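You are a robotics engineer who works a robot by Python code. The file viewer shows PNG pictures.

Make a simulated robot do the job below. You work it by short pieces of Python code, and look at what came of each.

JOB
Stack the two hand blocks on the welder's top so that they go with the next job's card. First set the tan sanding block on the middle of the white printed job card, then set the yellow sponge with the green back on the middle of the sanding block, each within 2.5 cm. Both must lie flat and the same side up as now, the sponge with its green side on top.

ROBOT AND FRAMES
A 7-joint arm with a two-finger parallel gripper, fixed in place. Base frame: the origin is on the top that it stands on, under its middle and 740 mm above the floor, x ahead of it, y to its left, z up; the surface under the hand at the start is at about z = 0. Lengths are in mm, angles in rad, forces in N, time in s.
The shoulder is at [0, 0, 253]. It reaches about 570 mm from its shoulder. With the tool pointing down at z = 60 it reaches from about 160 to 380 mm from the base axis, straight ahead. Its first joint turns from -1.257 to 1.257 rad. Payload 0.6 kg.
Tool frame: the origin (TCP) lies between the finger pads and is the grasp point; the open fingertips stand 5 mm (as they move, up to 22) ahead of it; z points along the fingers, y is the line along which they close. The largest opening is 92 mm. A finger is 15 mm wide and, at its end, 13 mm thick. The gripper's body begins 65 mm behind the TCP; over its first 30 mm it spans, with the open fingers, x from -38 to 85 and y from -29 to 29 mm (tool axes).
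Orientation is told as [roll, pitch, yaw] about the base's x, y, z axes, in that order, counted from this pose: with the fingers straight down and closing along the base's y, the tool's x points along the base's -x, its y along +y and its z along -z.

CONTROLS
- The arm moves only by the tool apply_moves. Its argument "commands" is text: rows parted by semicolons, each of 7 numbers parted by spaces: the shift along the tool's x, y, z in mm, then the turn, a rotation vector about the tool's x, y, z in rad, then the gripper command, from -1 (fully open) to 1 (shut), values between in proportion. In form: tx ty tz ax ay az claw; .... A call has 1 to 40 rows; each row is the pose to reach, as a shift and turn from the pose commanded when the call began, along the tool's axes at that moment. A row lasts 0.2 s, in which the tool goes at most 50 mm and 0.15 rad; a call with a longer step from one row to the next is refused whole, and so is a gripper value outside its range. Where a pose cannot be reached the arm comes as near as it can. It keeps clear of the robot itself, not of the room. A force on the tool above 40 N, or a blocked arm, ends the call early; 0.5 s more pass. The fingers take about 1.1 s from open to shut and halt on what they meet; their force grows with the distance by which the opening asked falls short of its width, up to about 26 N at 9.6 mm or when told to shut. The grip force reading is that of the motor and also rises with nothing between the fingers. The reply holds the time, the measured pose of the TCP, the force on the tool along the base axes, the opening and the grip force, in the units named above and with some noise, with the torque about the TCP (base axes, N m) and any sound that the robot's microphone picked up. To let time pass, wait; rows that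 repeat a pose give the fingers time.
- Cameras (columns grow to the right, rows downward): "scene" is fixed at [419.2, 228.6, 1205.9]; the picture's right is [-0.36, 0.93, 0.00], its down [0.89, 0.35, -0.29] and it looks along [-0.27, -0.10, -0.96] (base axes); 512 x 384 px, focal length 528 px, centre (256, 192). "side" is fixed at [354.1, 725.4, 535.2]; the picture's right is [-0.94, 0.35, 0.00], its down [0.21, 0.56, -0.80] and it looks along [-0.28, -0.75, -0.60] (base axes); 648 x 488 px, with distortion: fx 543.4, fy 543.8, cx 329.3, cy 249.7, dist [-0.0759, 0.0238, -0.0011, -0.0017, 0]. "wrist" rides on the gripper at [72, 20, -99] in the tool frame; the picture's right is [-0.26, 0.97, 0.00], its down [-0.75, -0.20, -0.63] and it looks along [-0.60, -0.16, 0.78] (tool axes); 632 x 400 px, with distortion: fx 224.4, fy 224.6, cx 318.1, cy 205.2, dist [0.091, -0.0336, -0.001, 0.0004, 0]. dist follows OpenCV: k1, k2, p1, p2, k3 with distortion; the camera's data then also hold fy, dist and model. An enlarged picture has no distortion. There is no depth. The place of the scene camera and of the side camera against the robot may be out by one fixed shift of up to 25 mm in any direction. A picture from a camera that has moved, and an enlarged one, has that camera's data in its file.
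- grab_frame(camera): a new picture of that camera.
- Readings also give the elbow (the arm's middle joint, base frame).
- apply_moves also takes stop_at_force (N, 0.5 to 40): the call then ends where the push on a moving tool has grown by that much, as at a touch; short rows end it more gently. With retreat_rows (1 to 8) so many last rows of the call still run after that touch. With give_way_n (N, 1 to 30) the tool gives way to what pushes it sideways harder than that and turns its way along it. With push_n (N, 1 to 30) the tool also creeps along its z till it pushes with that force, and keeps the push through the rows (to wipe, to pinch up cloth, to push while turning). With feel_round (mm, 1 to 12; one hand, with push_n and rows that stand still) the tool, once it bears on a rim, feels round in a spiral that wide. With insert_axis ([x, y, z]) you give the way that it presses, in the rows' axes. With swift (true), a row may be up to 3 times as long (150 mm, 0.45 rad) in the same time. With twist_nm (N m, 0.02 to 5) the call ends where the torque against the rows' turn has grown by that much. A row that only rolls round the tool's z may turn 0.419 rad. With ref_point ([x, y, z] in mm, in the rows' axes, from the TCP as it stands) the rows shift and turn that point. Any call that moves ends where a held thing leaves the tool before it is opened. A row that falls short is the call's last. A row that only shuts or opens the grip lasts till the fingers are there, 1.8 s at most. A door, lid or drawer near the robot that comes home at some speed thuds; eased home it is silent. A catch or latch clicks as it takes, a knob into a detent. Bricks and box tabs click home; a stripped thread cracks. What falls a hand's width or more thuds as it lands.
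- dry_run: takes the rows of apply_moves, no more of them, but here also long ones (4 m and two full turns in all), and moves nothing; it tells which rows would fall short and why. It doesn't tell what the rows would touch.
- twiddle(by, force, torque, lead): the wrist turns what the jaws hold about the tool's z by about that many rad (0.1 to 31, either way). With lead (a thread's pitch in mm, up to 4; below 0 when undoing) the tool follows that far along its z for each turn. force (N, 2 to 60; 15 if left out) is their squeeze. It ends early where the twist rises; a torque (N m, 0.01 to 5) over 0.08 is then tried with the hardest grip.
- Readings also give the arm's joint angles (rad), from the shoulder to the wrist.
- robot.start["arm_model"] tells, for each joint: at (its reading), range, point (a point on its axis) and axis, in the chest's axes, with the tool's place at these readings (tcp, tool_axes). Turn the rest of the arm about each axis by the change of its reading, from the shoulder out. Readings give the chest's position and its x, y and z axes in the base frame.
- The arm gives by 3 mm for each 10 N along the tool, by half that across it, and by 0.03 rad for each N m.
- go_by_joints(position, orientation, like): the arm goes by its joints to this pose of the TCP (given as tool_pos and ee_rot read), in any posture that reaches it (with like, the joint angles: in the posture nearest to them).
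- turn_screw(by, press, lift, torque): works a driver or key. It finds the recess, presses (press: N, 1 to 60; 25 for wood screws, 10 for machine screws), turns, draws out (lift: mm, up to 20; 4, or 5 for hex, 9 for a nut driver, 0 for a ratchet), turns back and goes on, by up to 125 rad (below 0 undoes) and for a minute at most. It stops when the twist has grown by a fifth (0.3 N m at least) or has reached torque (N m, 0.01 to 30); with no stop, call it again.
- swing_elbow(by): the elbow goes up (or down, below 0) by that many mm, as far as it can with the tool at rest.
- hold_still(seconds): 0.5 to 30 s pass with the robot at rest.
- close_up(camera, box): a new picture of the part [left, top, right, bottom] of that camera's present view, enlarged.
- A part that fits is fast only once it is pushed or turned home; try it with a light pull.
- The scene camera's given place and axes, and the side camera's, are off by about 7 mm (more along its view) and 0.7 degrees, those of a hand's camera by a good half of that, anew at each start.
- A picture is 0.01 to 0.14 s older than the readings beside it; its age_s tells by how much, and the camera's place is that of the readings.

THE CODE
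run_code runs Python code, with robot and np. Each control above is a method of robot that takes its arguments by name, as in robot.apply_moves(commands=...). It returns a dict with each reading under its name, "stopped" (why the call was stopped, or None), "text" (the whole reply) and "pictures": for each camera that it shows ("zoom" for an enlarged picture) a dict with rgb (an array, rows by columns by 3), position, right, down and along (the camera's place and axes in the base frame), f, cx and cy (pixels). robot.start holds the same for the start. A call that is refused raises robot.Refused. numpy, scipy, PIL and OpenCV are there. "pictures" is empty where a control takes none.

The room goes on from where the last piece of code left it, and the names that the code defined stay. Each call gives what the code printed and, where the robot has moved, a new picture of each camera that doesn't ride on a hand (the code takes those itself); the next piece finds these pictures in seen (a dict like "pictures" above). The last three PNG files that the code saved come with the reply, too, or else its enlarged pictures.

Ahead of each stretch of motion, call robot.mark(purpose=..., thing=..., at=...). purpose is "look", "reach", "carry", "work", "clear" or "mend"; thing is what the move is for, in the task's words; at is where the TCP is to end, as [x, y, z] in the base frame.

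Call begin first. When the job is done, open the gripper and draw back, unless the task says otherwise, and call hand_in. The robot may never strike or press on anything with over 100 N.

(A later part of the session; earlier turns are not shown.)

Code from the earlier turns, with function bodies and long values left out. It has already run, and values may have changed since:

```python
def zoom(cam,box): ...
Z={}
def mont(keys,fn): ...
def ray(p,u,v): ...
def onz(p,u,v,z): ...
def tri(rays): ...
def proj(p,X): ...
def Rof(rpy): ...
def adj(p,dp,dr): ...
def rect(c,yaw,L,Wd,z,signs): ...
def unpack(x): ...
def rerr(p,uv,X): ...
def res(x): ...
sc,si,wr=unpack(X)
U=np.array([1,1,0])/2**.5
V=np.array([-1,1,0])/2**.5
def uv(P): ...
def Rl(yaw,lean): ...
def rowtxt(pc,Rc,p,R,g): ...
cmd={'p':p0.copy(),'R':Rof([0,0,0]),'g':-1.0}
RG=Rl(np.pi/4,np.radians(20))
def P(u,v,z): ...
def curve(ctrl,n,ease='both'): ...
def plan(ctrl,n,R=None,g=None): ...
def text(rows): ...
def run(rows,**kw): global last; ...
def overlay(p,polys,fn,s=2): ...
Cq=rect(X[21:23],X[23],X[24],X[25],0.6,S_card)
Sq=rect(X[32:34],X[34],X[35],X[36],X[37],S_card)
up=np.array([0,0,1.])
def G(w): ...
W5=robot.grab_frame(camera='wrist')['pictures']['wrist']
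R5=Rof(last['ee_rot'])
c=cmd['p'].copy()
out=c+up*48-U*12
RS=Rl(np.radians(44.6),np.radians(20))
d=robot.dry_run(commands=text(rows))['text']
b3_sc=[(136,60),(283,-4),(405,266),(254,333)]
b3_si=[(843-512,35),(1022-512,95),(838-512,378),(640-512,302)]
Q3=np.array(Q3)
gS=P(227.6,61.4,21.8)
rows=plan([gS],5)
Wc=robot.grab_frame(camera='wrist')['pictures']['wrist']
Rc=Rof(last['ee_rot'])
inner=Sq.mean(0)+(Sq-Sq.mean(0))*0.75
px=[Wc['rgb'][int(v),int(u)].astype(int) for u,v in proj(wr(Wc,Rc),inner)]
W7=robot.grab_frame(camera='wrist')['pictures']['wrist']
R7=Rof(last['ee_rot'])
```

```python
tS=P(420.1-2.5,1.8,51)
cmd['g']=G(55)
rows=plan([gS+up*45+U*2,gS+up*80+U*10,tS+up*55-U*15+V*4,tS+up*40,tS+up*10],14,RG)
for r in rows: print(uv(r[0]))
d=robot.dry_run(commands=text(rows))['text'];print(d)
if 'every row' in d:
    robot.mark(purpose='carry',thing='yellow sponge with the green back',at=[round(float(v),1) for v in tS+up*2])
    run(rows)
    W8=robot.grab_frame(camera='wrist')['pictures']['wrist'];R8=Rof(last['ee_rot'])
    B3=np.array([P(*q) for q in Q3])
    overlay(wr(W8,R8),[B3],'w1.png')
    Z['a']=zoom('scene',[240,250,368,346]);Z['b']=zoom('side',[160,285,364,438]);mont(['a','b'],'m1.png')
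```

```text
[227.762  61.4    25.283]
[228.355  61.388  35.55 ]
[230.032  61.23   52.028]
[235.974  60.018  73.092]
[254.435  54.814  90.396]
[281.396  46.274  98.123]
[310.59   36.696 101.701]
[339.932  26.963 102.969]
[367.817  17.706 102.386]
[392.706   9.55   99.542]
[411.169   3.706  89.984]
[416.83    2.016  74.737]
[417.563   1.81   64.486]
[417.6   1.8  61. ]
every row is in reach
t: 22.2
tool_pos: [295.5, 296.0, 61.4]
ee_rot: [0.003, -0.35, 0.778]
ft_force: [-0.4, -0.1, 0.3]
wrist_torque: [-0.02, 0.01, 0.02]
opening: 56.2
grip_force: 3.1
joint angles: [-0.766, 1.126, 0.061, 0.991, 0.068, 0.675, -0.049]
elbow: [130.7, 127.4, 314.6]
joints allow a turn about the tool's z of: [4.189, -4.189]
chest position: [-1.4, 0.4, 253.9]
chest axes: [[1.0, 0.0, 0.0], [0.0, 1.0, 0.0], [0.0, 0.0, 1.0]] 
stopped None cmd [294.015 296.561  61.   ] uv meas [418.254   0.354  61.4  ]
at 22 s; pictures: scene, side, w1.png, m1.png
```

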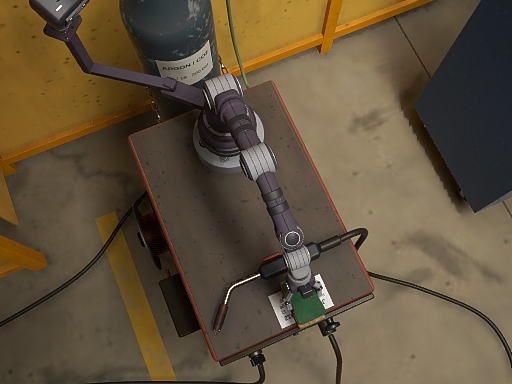

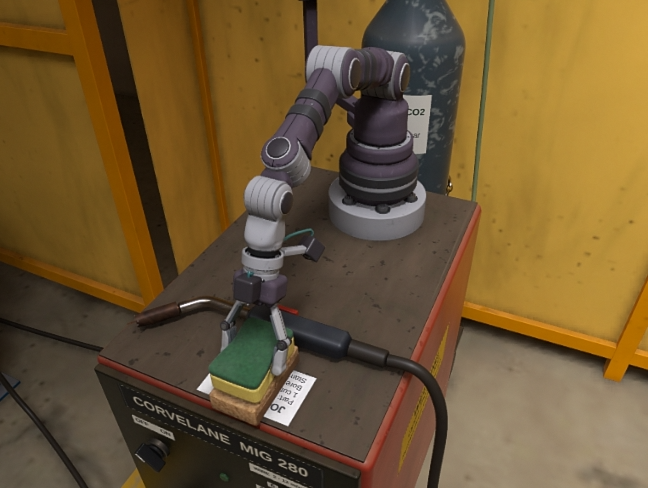

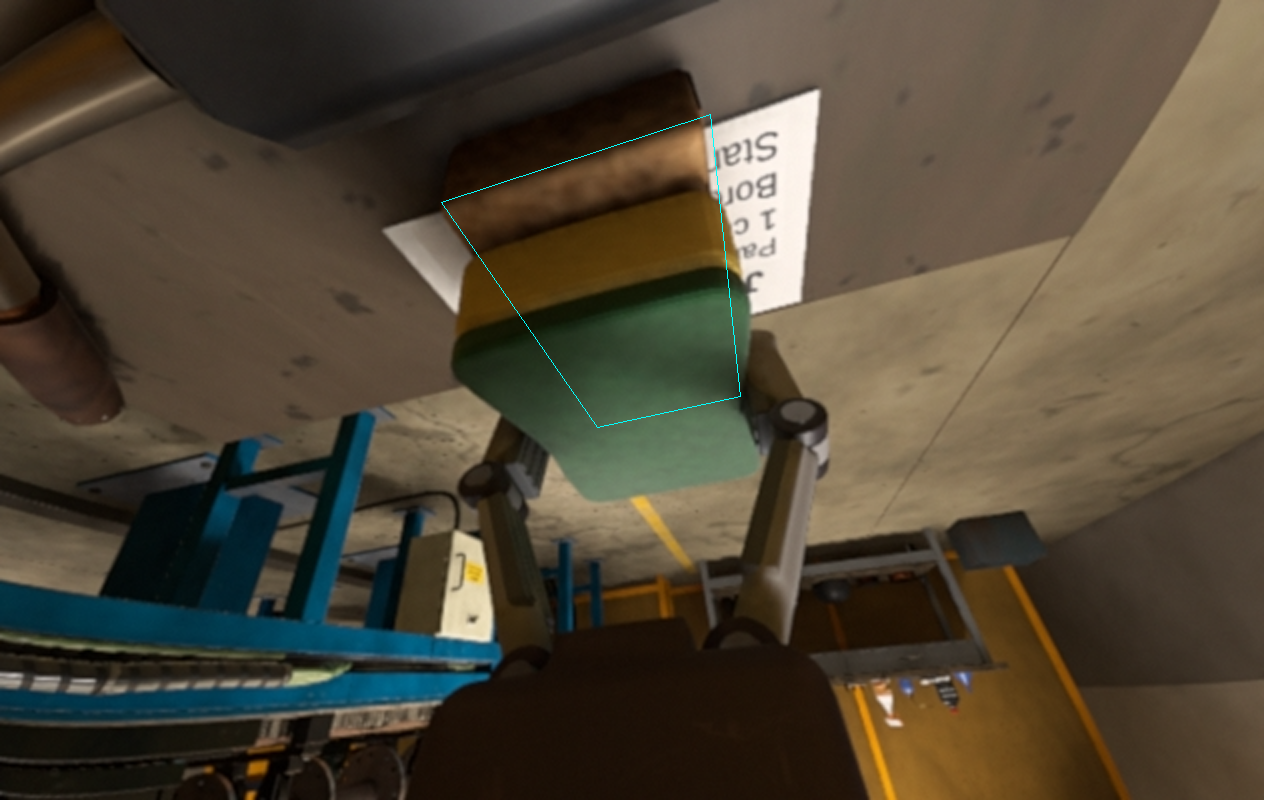

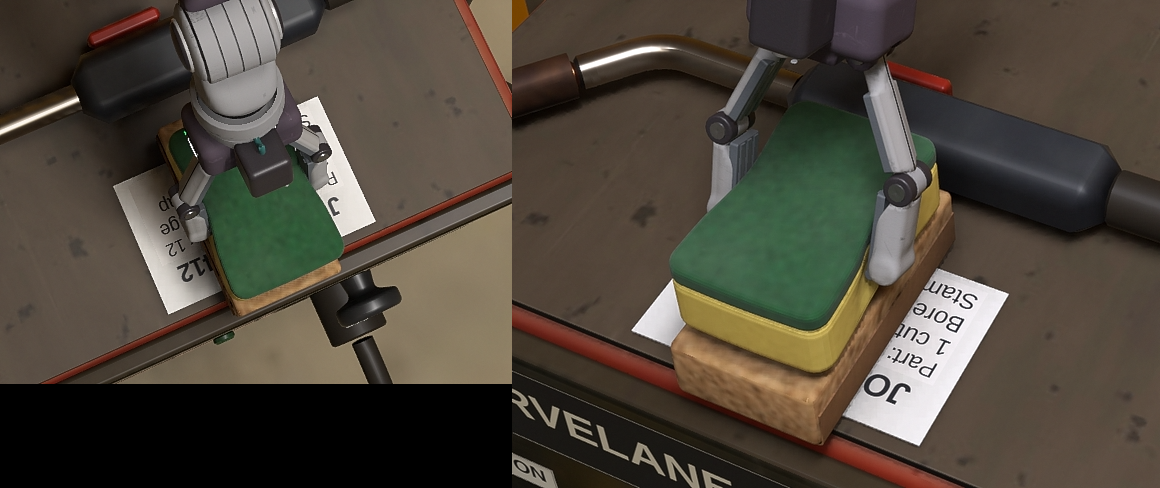

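```python
c=cmd['p'].copy()
rows=[(c-up*dz,RG,cmd['g']) for dz in (2.2,5,7.2,8.5,9.3)]
run(rows,stop_at_force=2.5)
Z['a']=zoom('scene',[240,250,368,346]);Z['b']=zoom('side',[180,324,330,437]);mont(['a','b'],'m1.png')
W9=robot.grab_frame(camera='wrist')['pictures']['wrist'];R9=Rof(last['ee_rot']);overlay(wr(W9,R9),[B3],'w1.png')
```

```text
t: 23.6
tool_pos: [295.5, 296.0, 55.3]
ee_rot: [0.003, -0.35, 0.778]
ft_force: [-0.4, 1.3, 1.4]
wrist_torque: [-0.01, -0.01, 0.03]
opening: 56.3
grip_force: 3.0
joint angles: [-0.768, 1.141, 0.061, 0.99, 0.068, 0.661, -0.047]
elbow: [127.6, 126.5, 315.2]
joints allow a turn about the tool's z of: [4.189, -4.189]
chest position: [-1.4, 0.4, 253.9]
chest axes: [[1.0, 0.0, 0.0], [0.0, 1.0, 0.0], [0.0, 0.0, 1.0]]
stopped in row 5: the force on the tool changed by as much as was asked; the commanded pose now lies on the row's line, as far along as the tool got 
stopped stopped in row 5: the force on the tool changed by as much as was asked; the commanded pose now lies on the row's line, as far along as the tool got cmd [295.5 296.   55.3] uv meas [418.254   0.354  55.3  ]
at 24 s; pictures: scene, side, m1.png, w1.png
```

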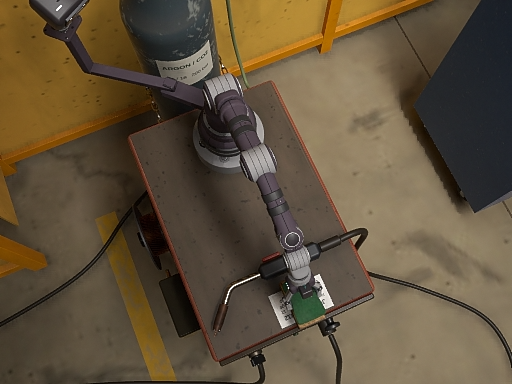

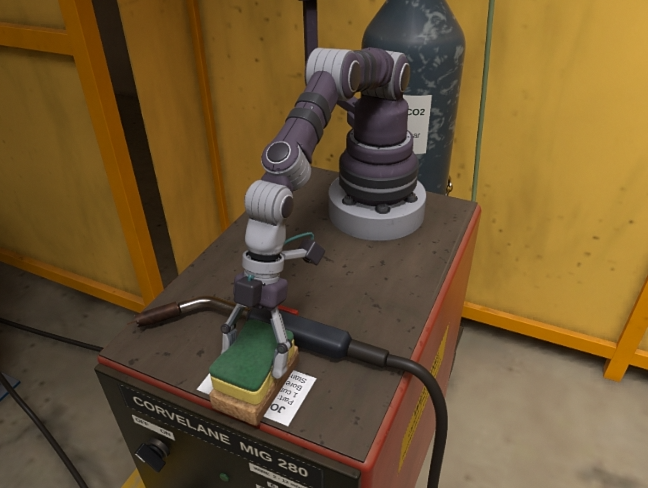

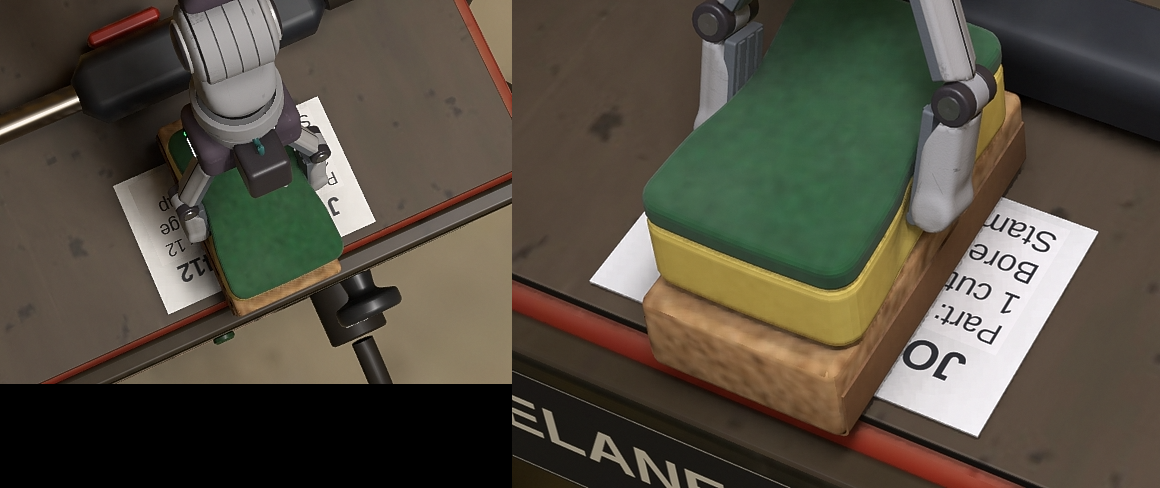

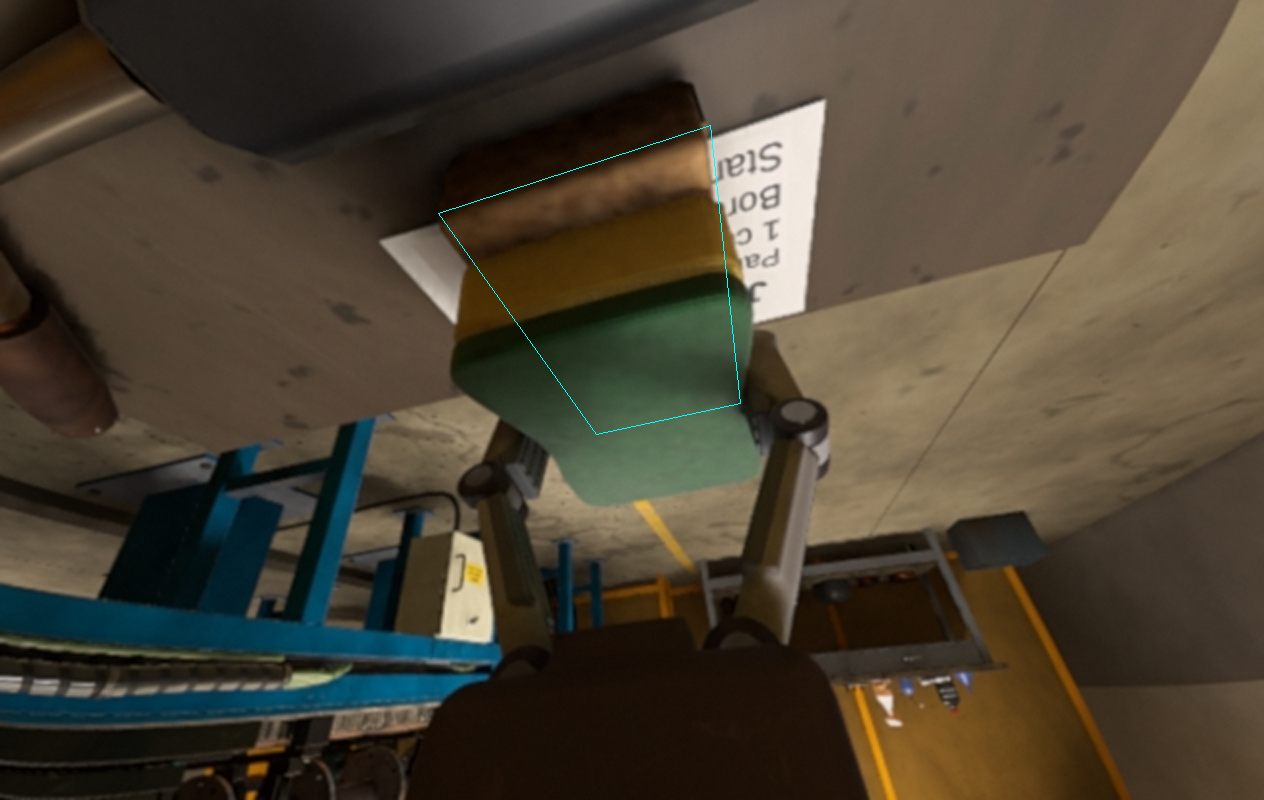

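```python
c=cmd['p'].copy()
out=c+up*125-U*85
cmd['g']=-1.0
rows=[(c,cmd['R'],-1.0)]+plan([c+up*45-U*5,c+up*85-U*30,out],8)
d=robot.dry_run(commands=text(rows))['text'];print(d)
if 'every row' in d:
    robot.mark(purpose='clear',thing='yellow sponge with the green back',at=[round(float(v),1) for v in out])
    run(rows)
    Z['sc_f']=zoom('scene',[254,264,350,336]);Z['si_f']=zoom('side',[170,308,342,437]);mont(['sc_f','si_f'],'m1.png')
    W10=robot.grab_frame(camera='wrist')['pictures']['wrist'];R10=Rof(last['ee_rot']);overlay(wr(W10,R10),[],'w1.png')
```

```text
every row is in reach
t: 26.7
tool_pos: [235.6, 236.1, 181.0]
ee_rot: [0.004, -0.35, 0.779]
ft_force: [-0.3, 0.2, -0.2]
wrist_torque: [-0.02, -0.01, -0.01]
opening: 92.1
grip_force: 0.1
joint angles: [-0.712, 0.38, 0.101, 1.667, 0.058, 0.745, -0.024]
elbow: [68.8, 61.8, 423.0]
joints allow a turn about the tool's z of: [3.665, -3.142]
chest position: [-1.4, 0.4, 253.9]
chest axes: [[1.0, 0.0, 0.0], [0.0, 1.0, 0.0], [0.0, 0.0, 1.0]] 
stopped None cmd [235.396 235.896 180.3  ] uv meas [333.542   0.354 181.   ]
at 27 s; pictures: scene, side, m1.png, w1.png
```

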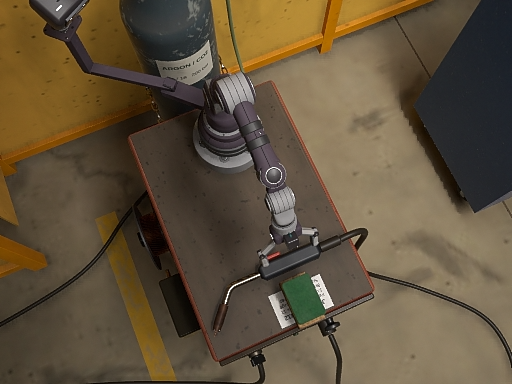

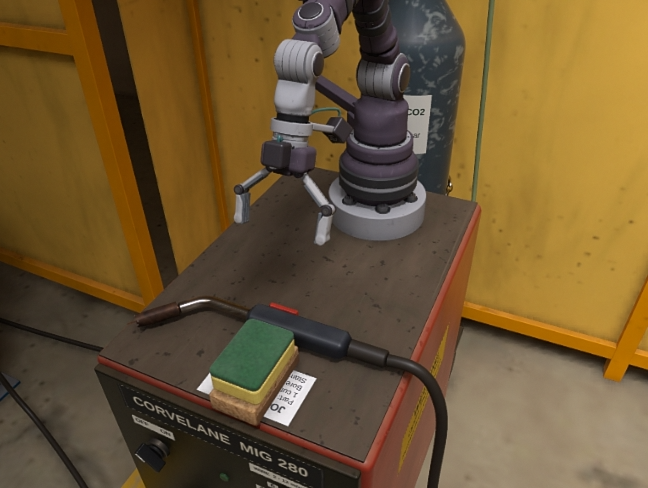

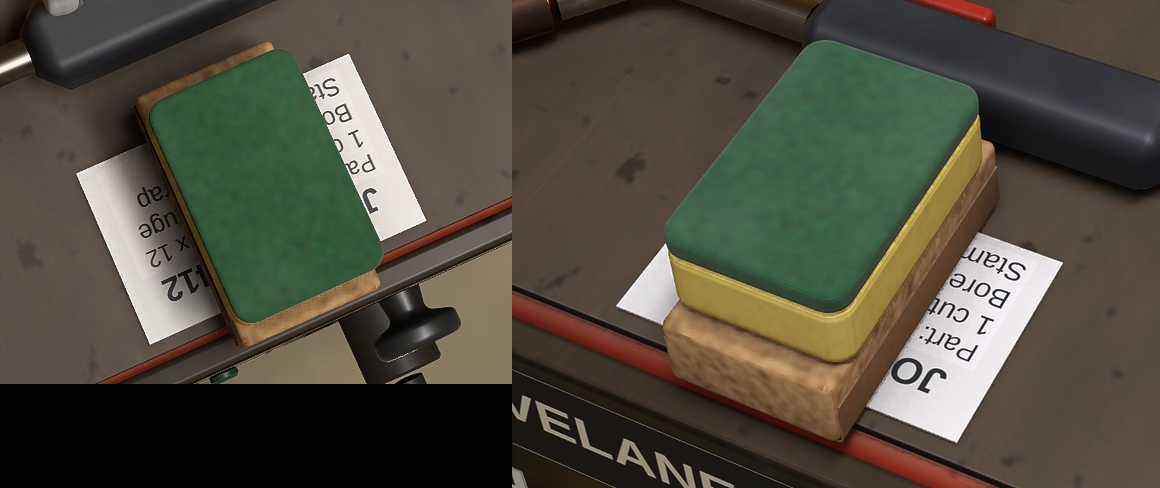

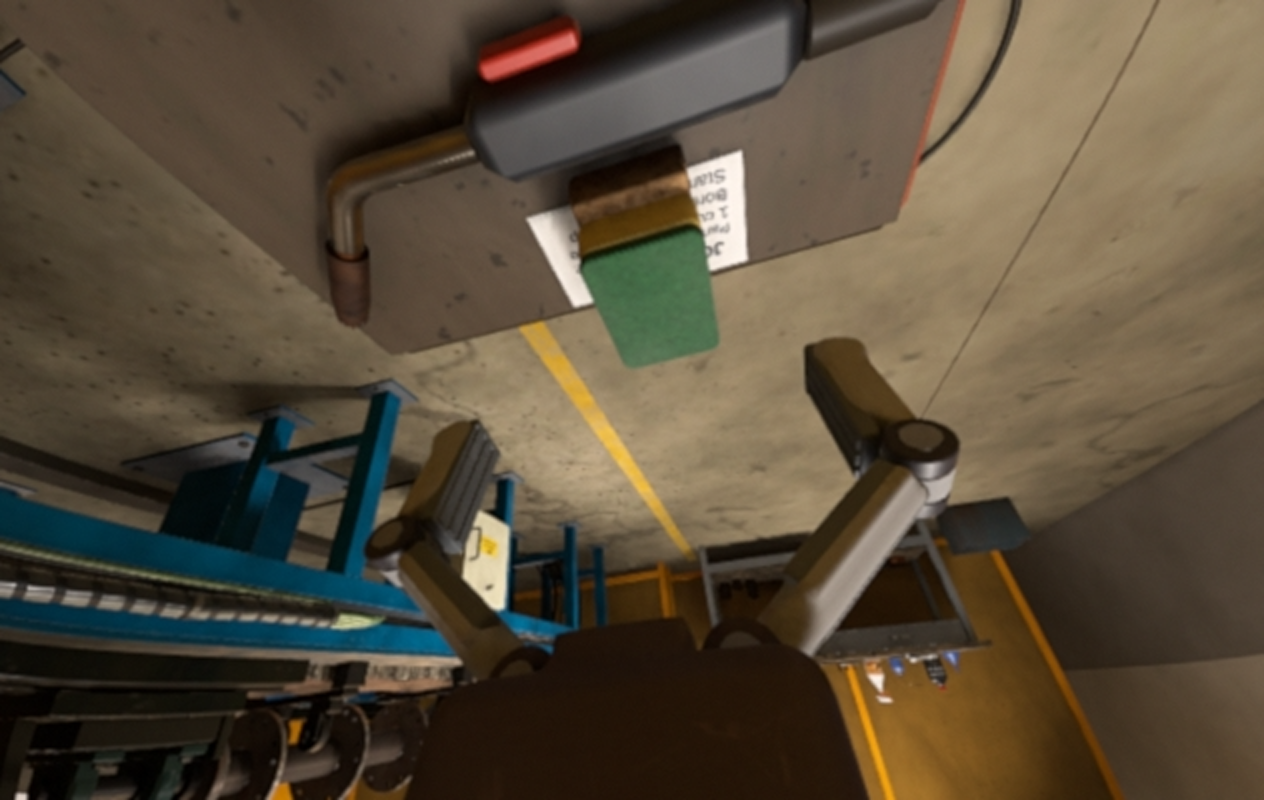

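```python
p=sc(Z['sc_f']);q=si(Z['si_f'])
cc=np.mean([onz(p,*a,1) for a in [(76,174),(349,55),(426,220),(149,344)]],0)
bb=np.mean([onz(p,*a,28) for a in [(135,99),(271,40),(382,286),(243,348)]],0)
T=[tri([ray(p,*a),ray(q,b[0]-512,b[1])])[0] for a,b in zip([(143,105),(290,43),(389,263),(235,329)],[(809,34),(988,89),(842,309),(655,241)])]
ss=np.mean(T,0)
print(cc,bb,ss,'block-card',np.linalg.norm((bb-cc)[:2]),'sponge-block',np.linalg.norm((ss-bb)[:2]),'sponge corner heights',[round(t[2],1) for t in T])
```

```text
[296.658 297.911   1.   ] [296.253 298.541  28.   ] [296.002 298.446  60.948] block-card 0.748848157784362 sponge-block 0.2682808538423084 sponge corner heights [np.float64(62.6), np.float64(63.2), np.float64(60.7), np.float64(57.3)]
at 27 s; pictures: none, as the robot has not moved
```

Request:
hand_in()

```text
Handed in.
```

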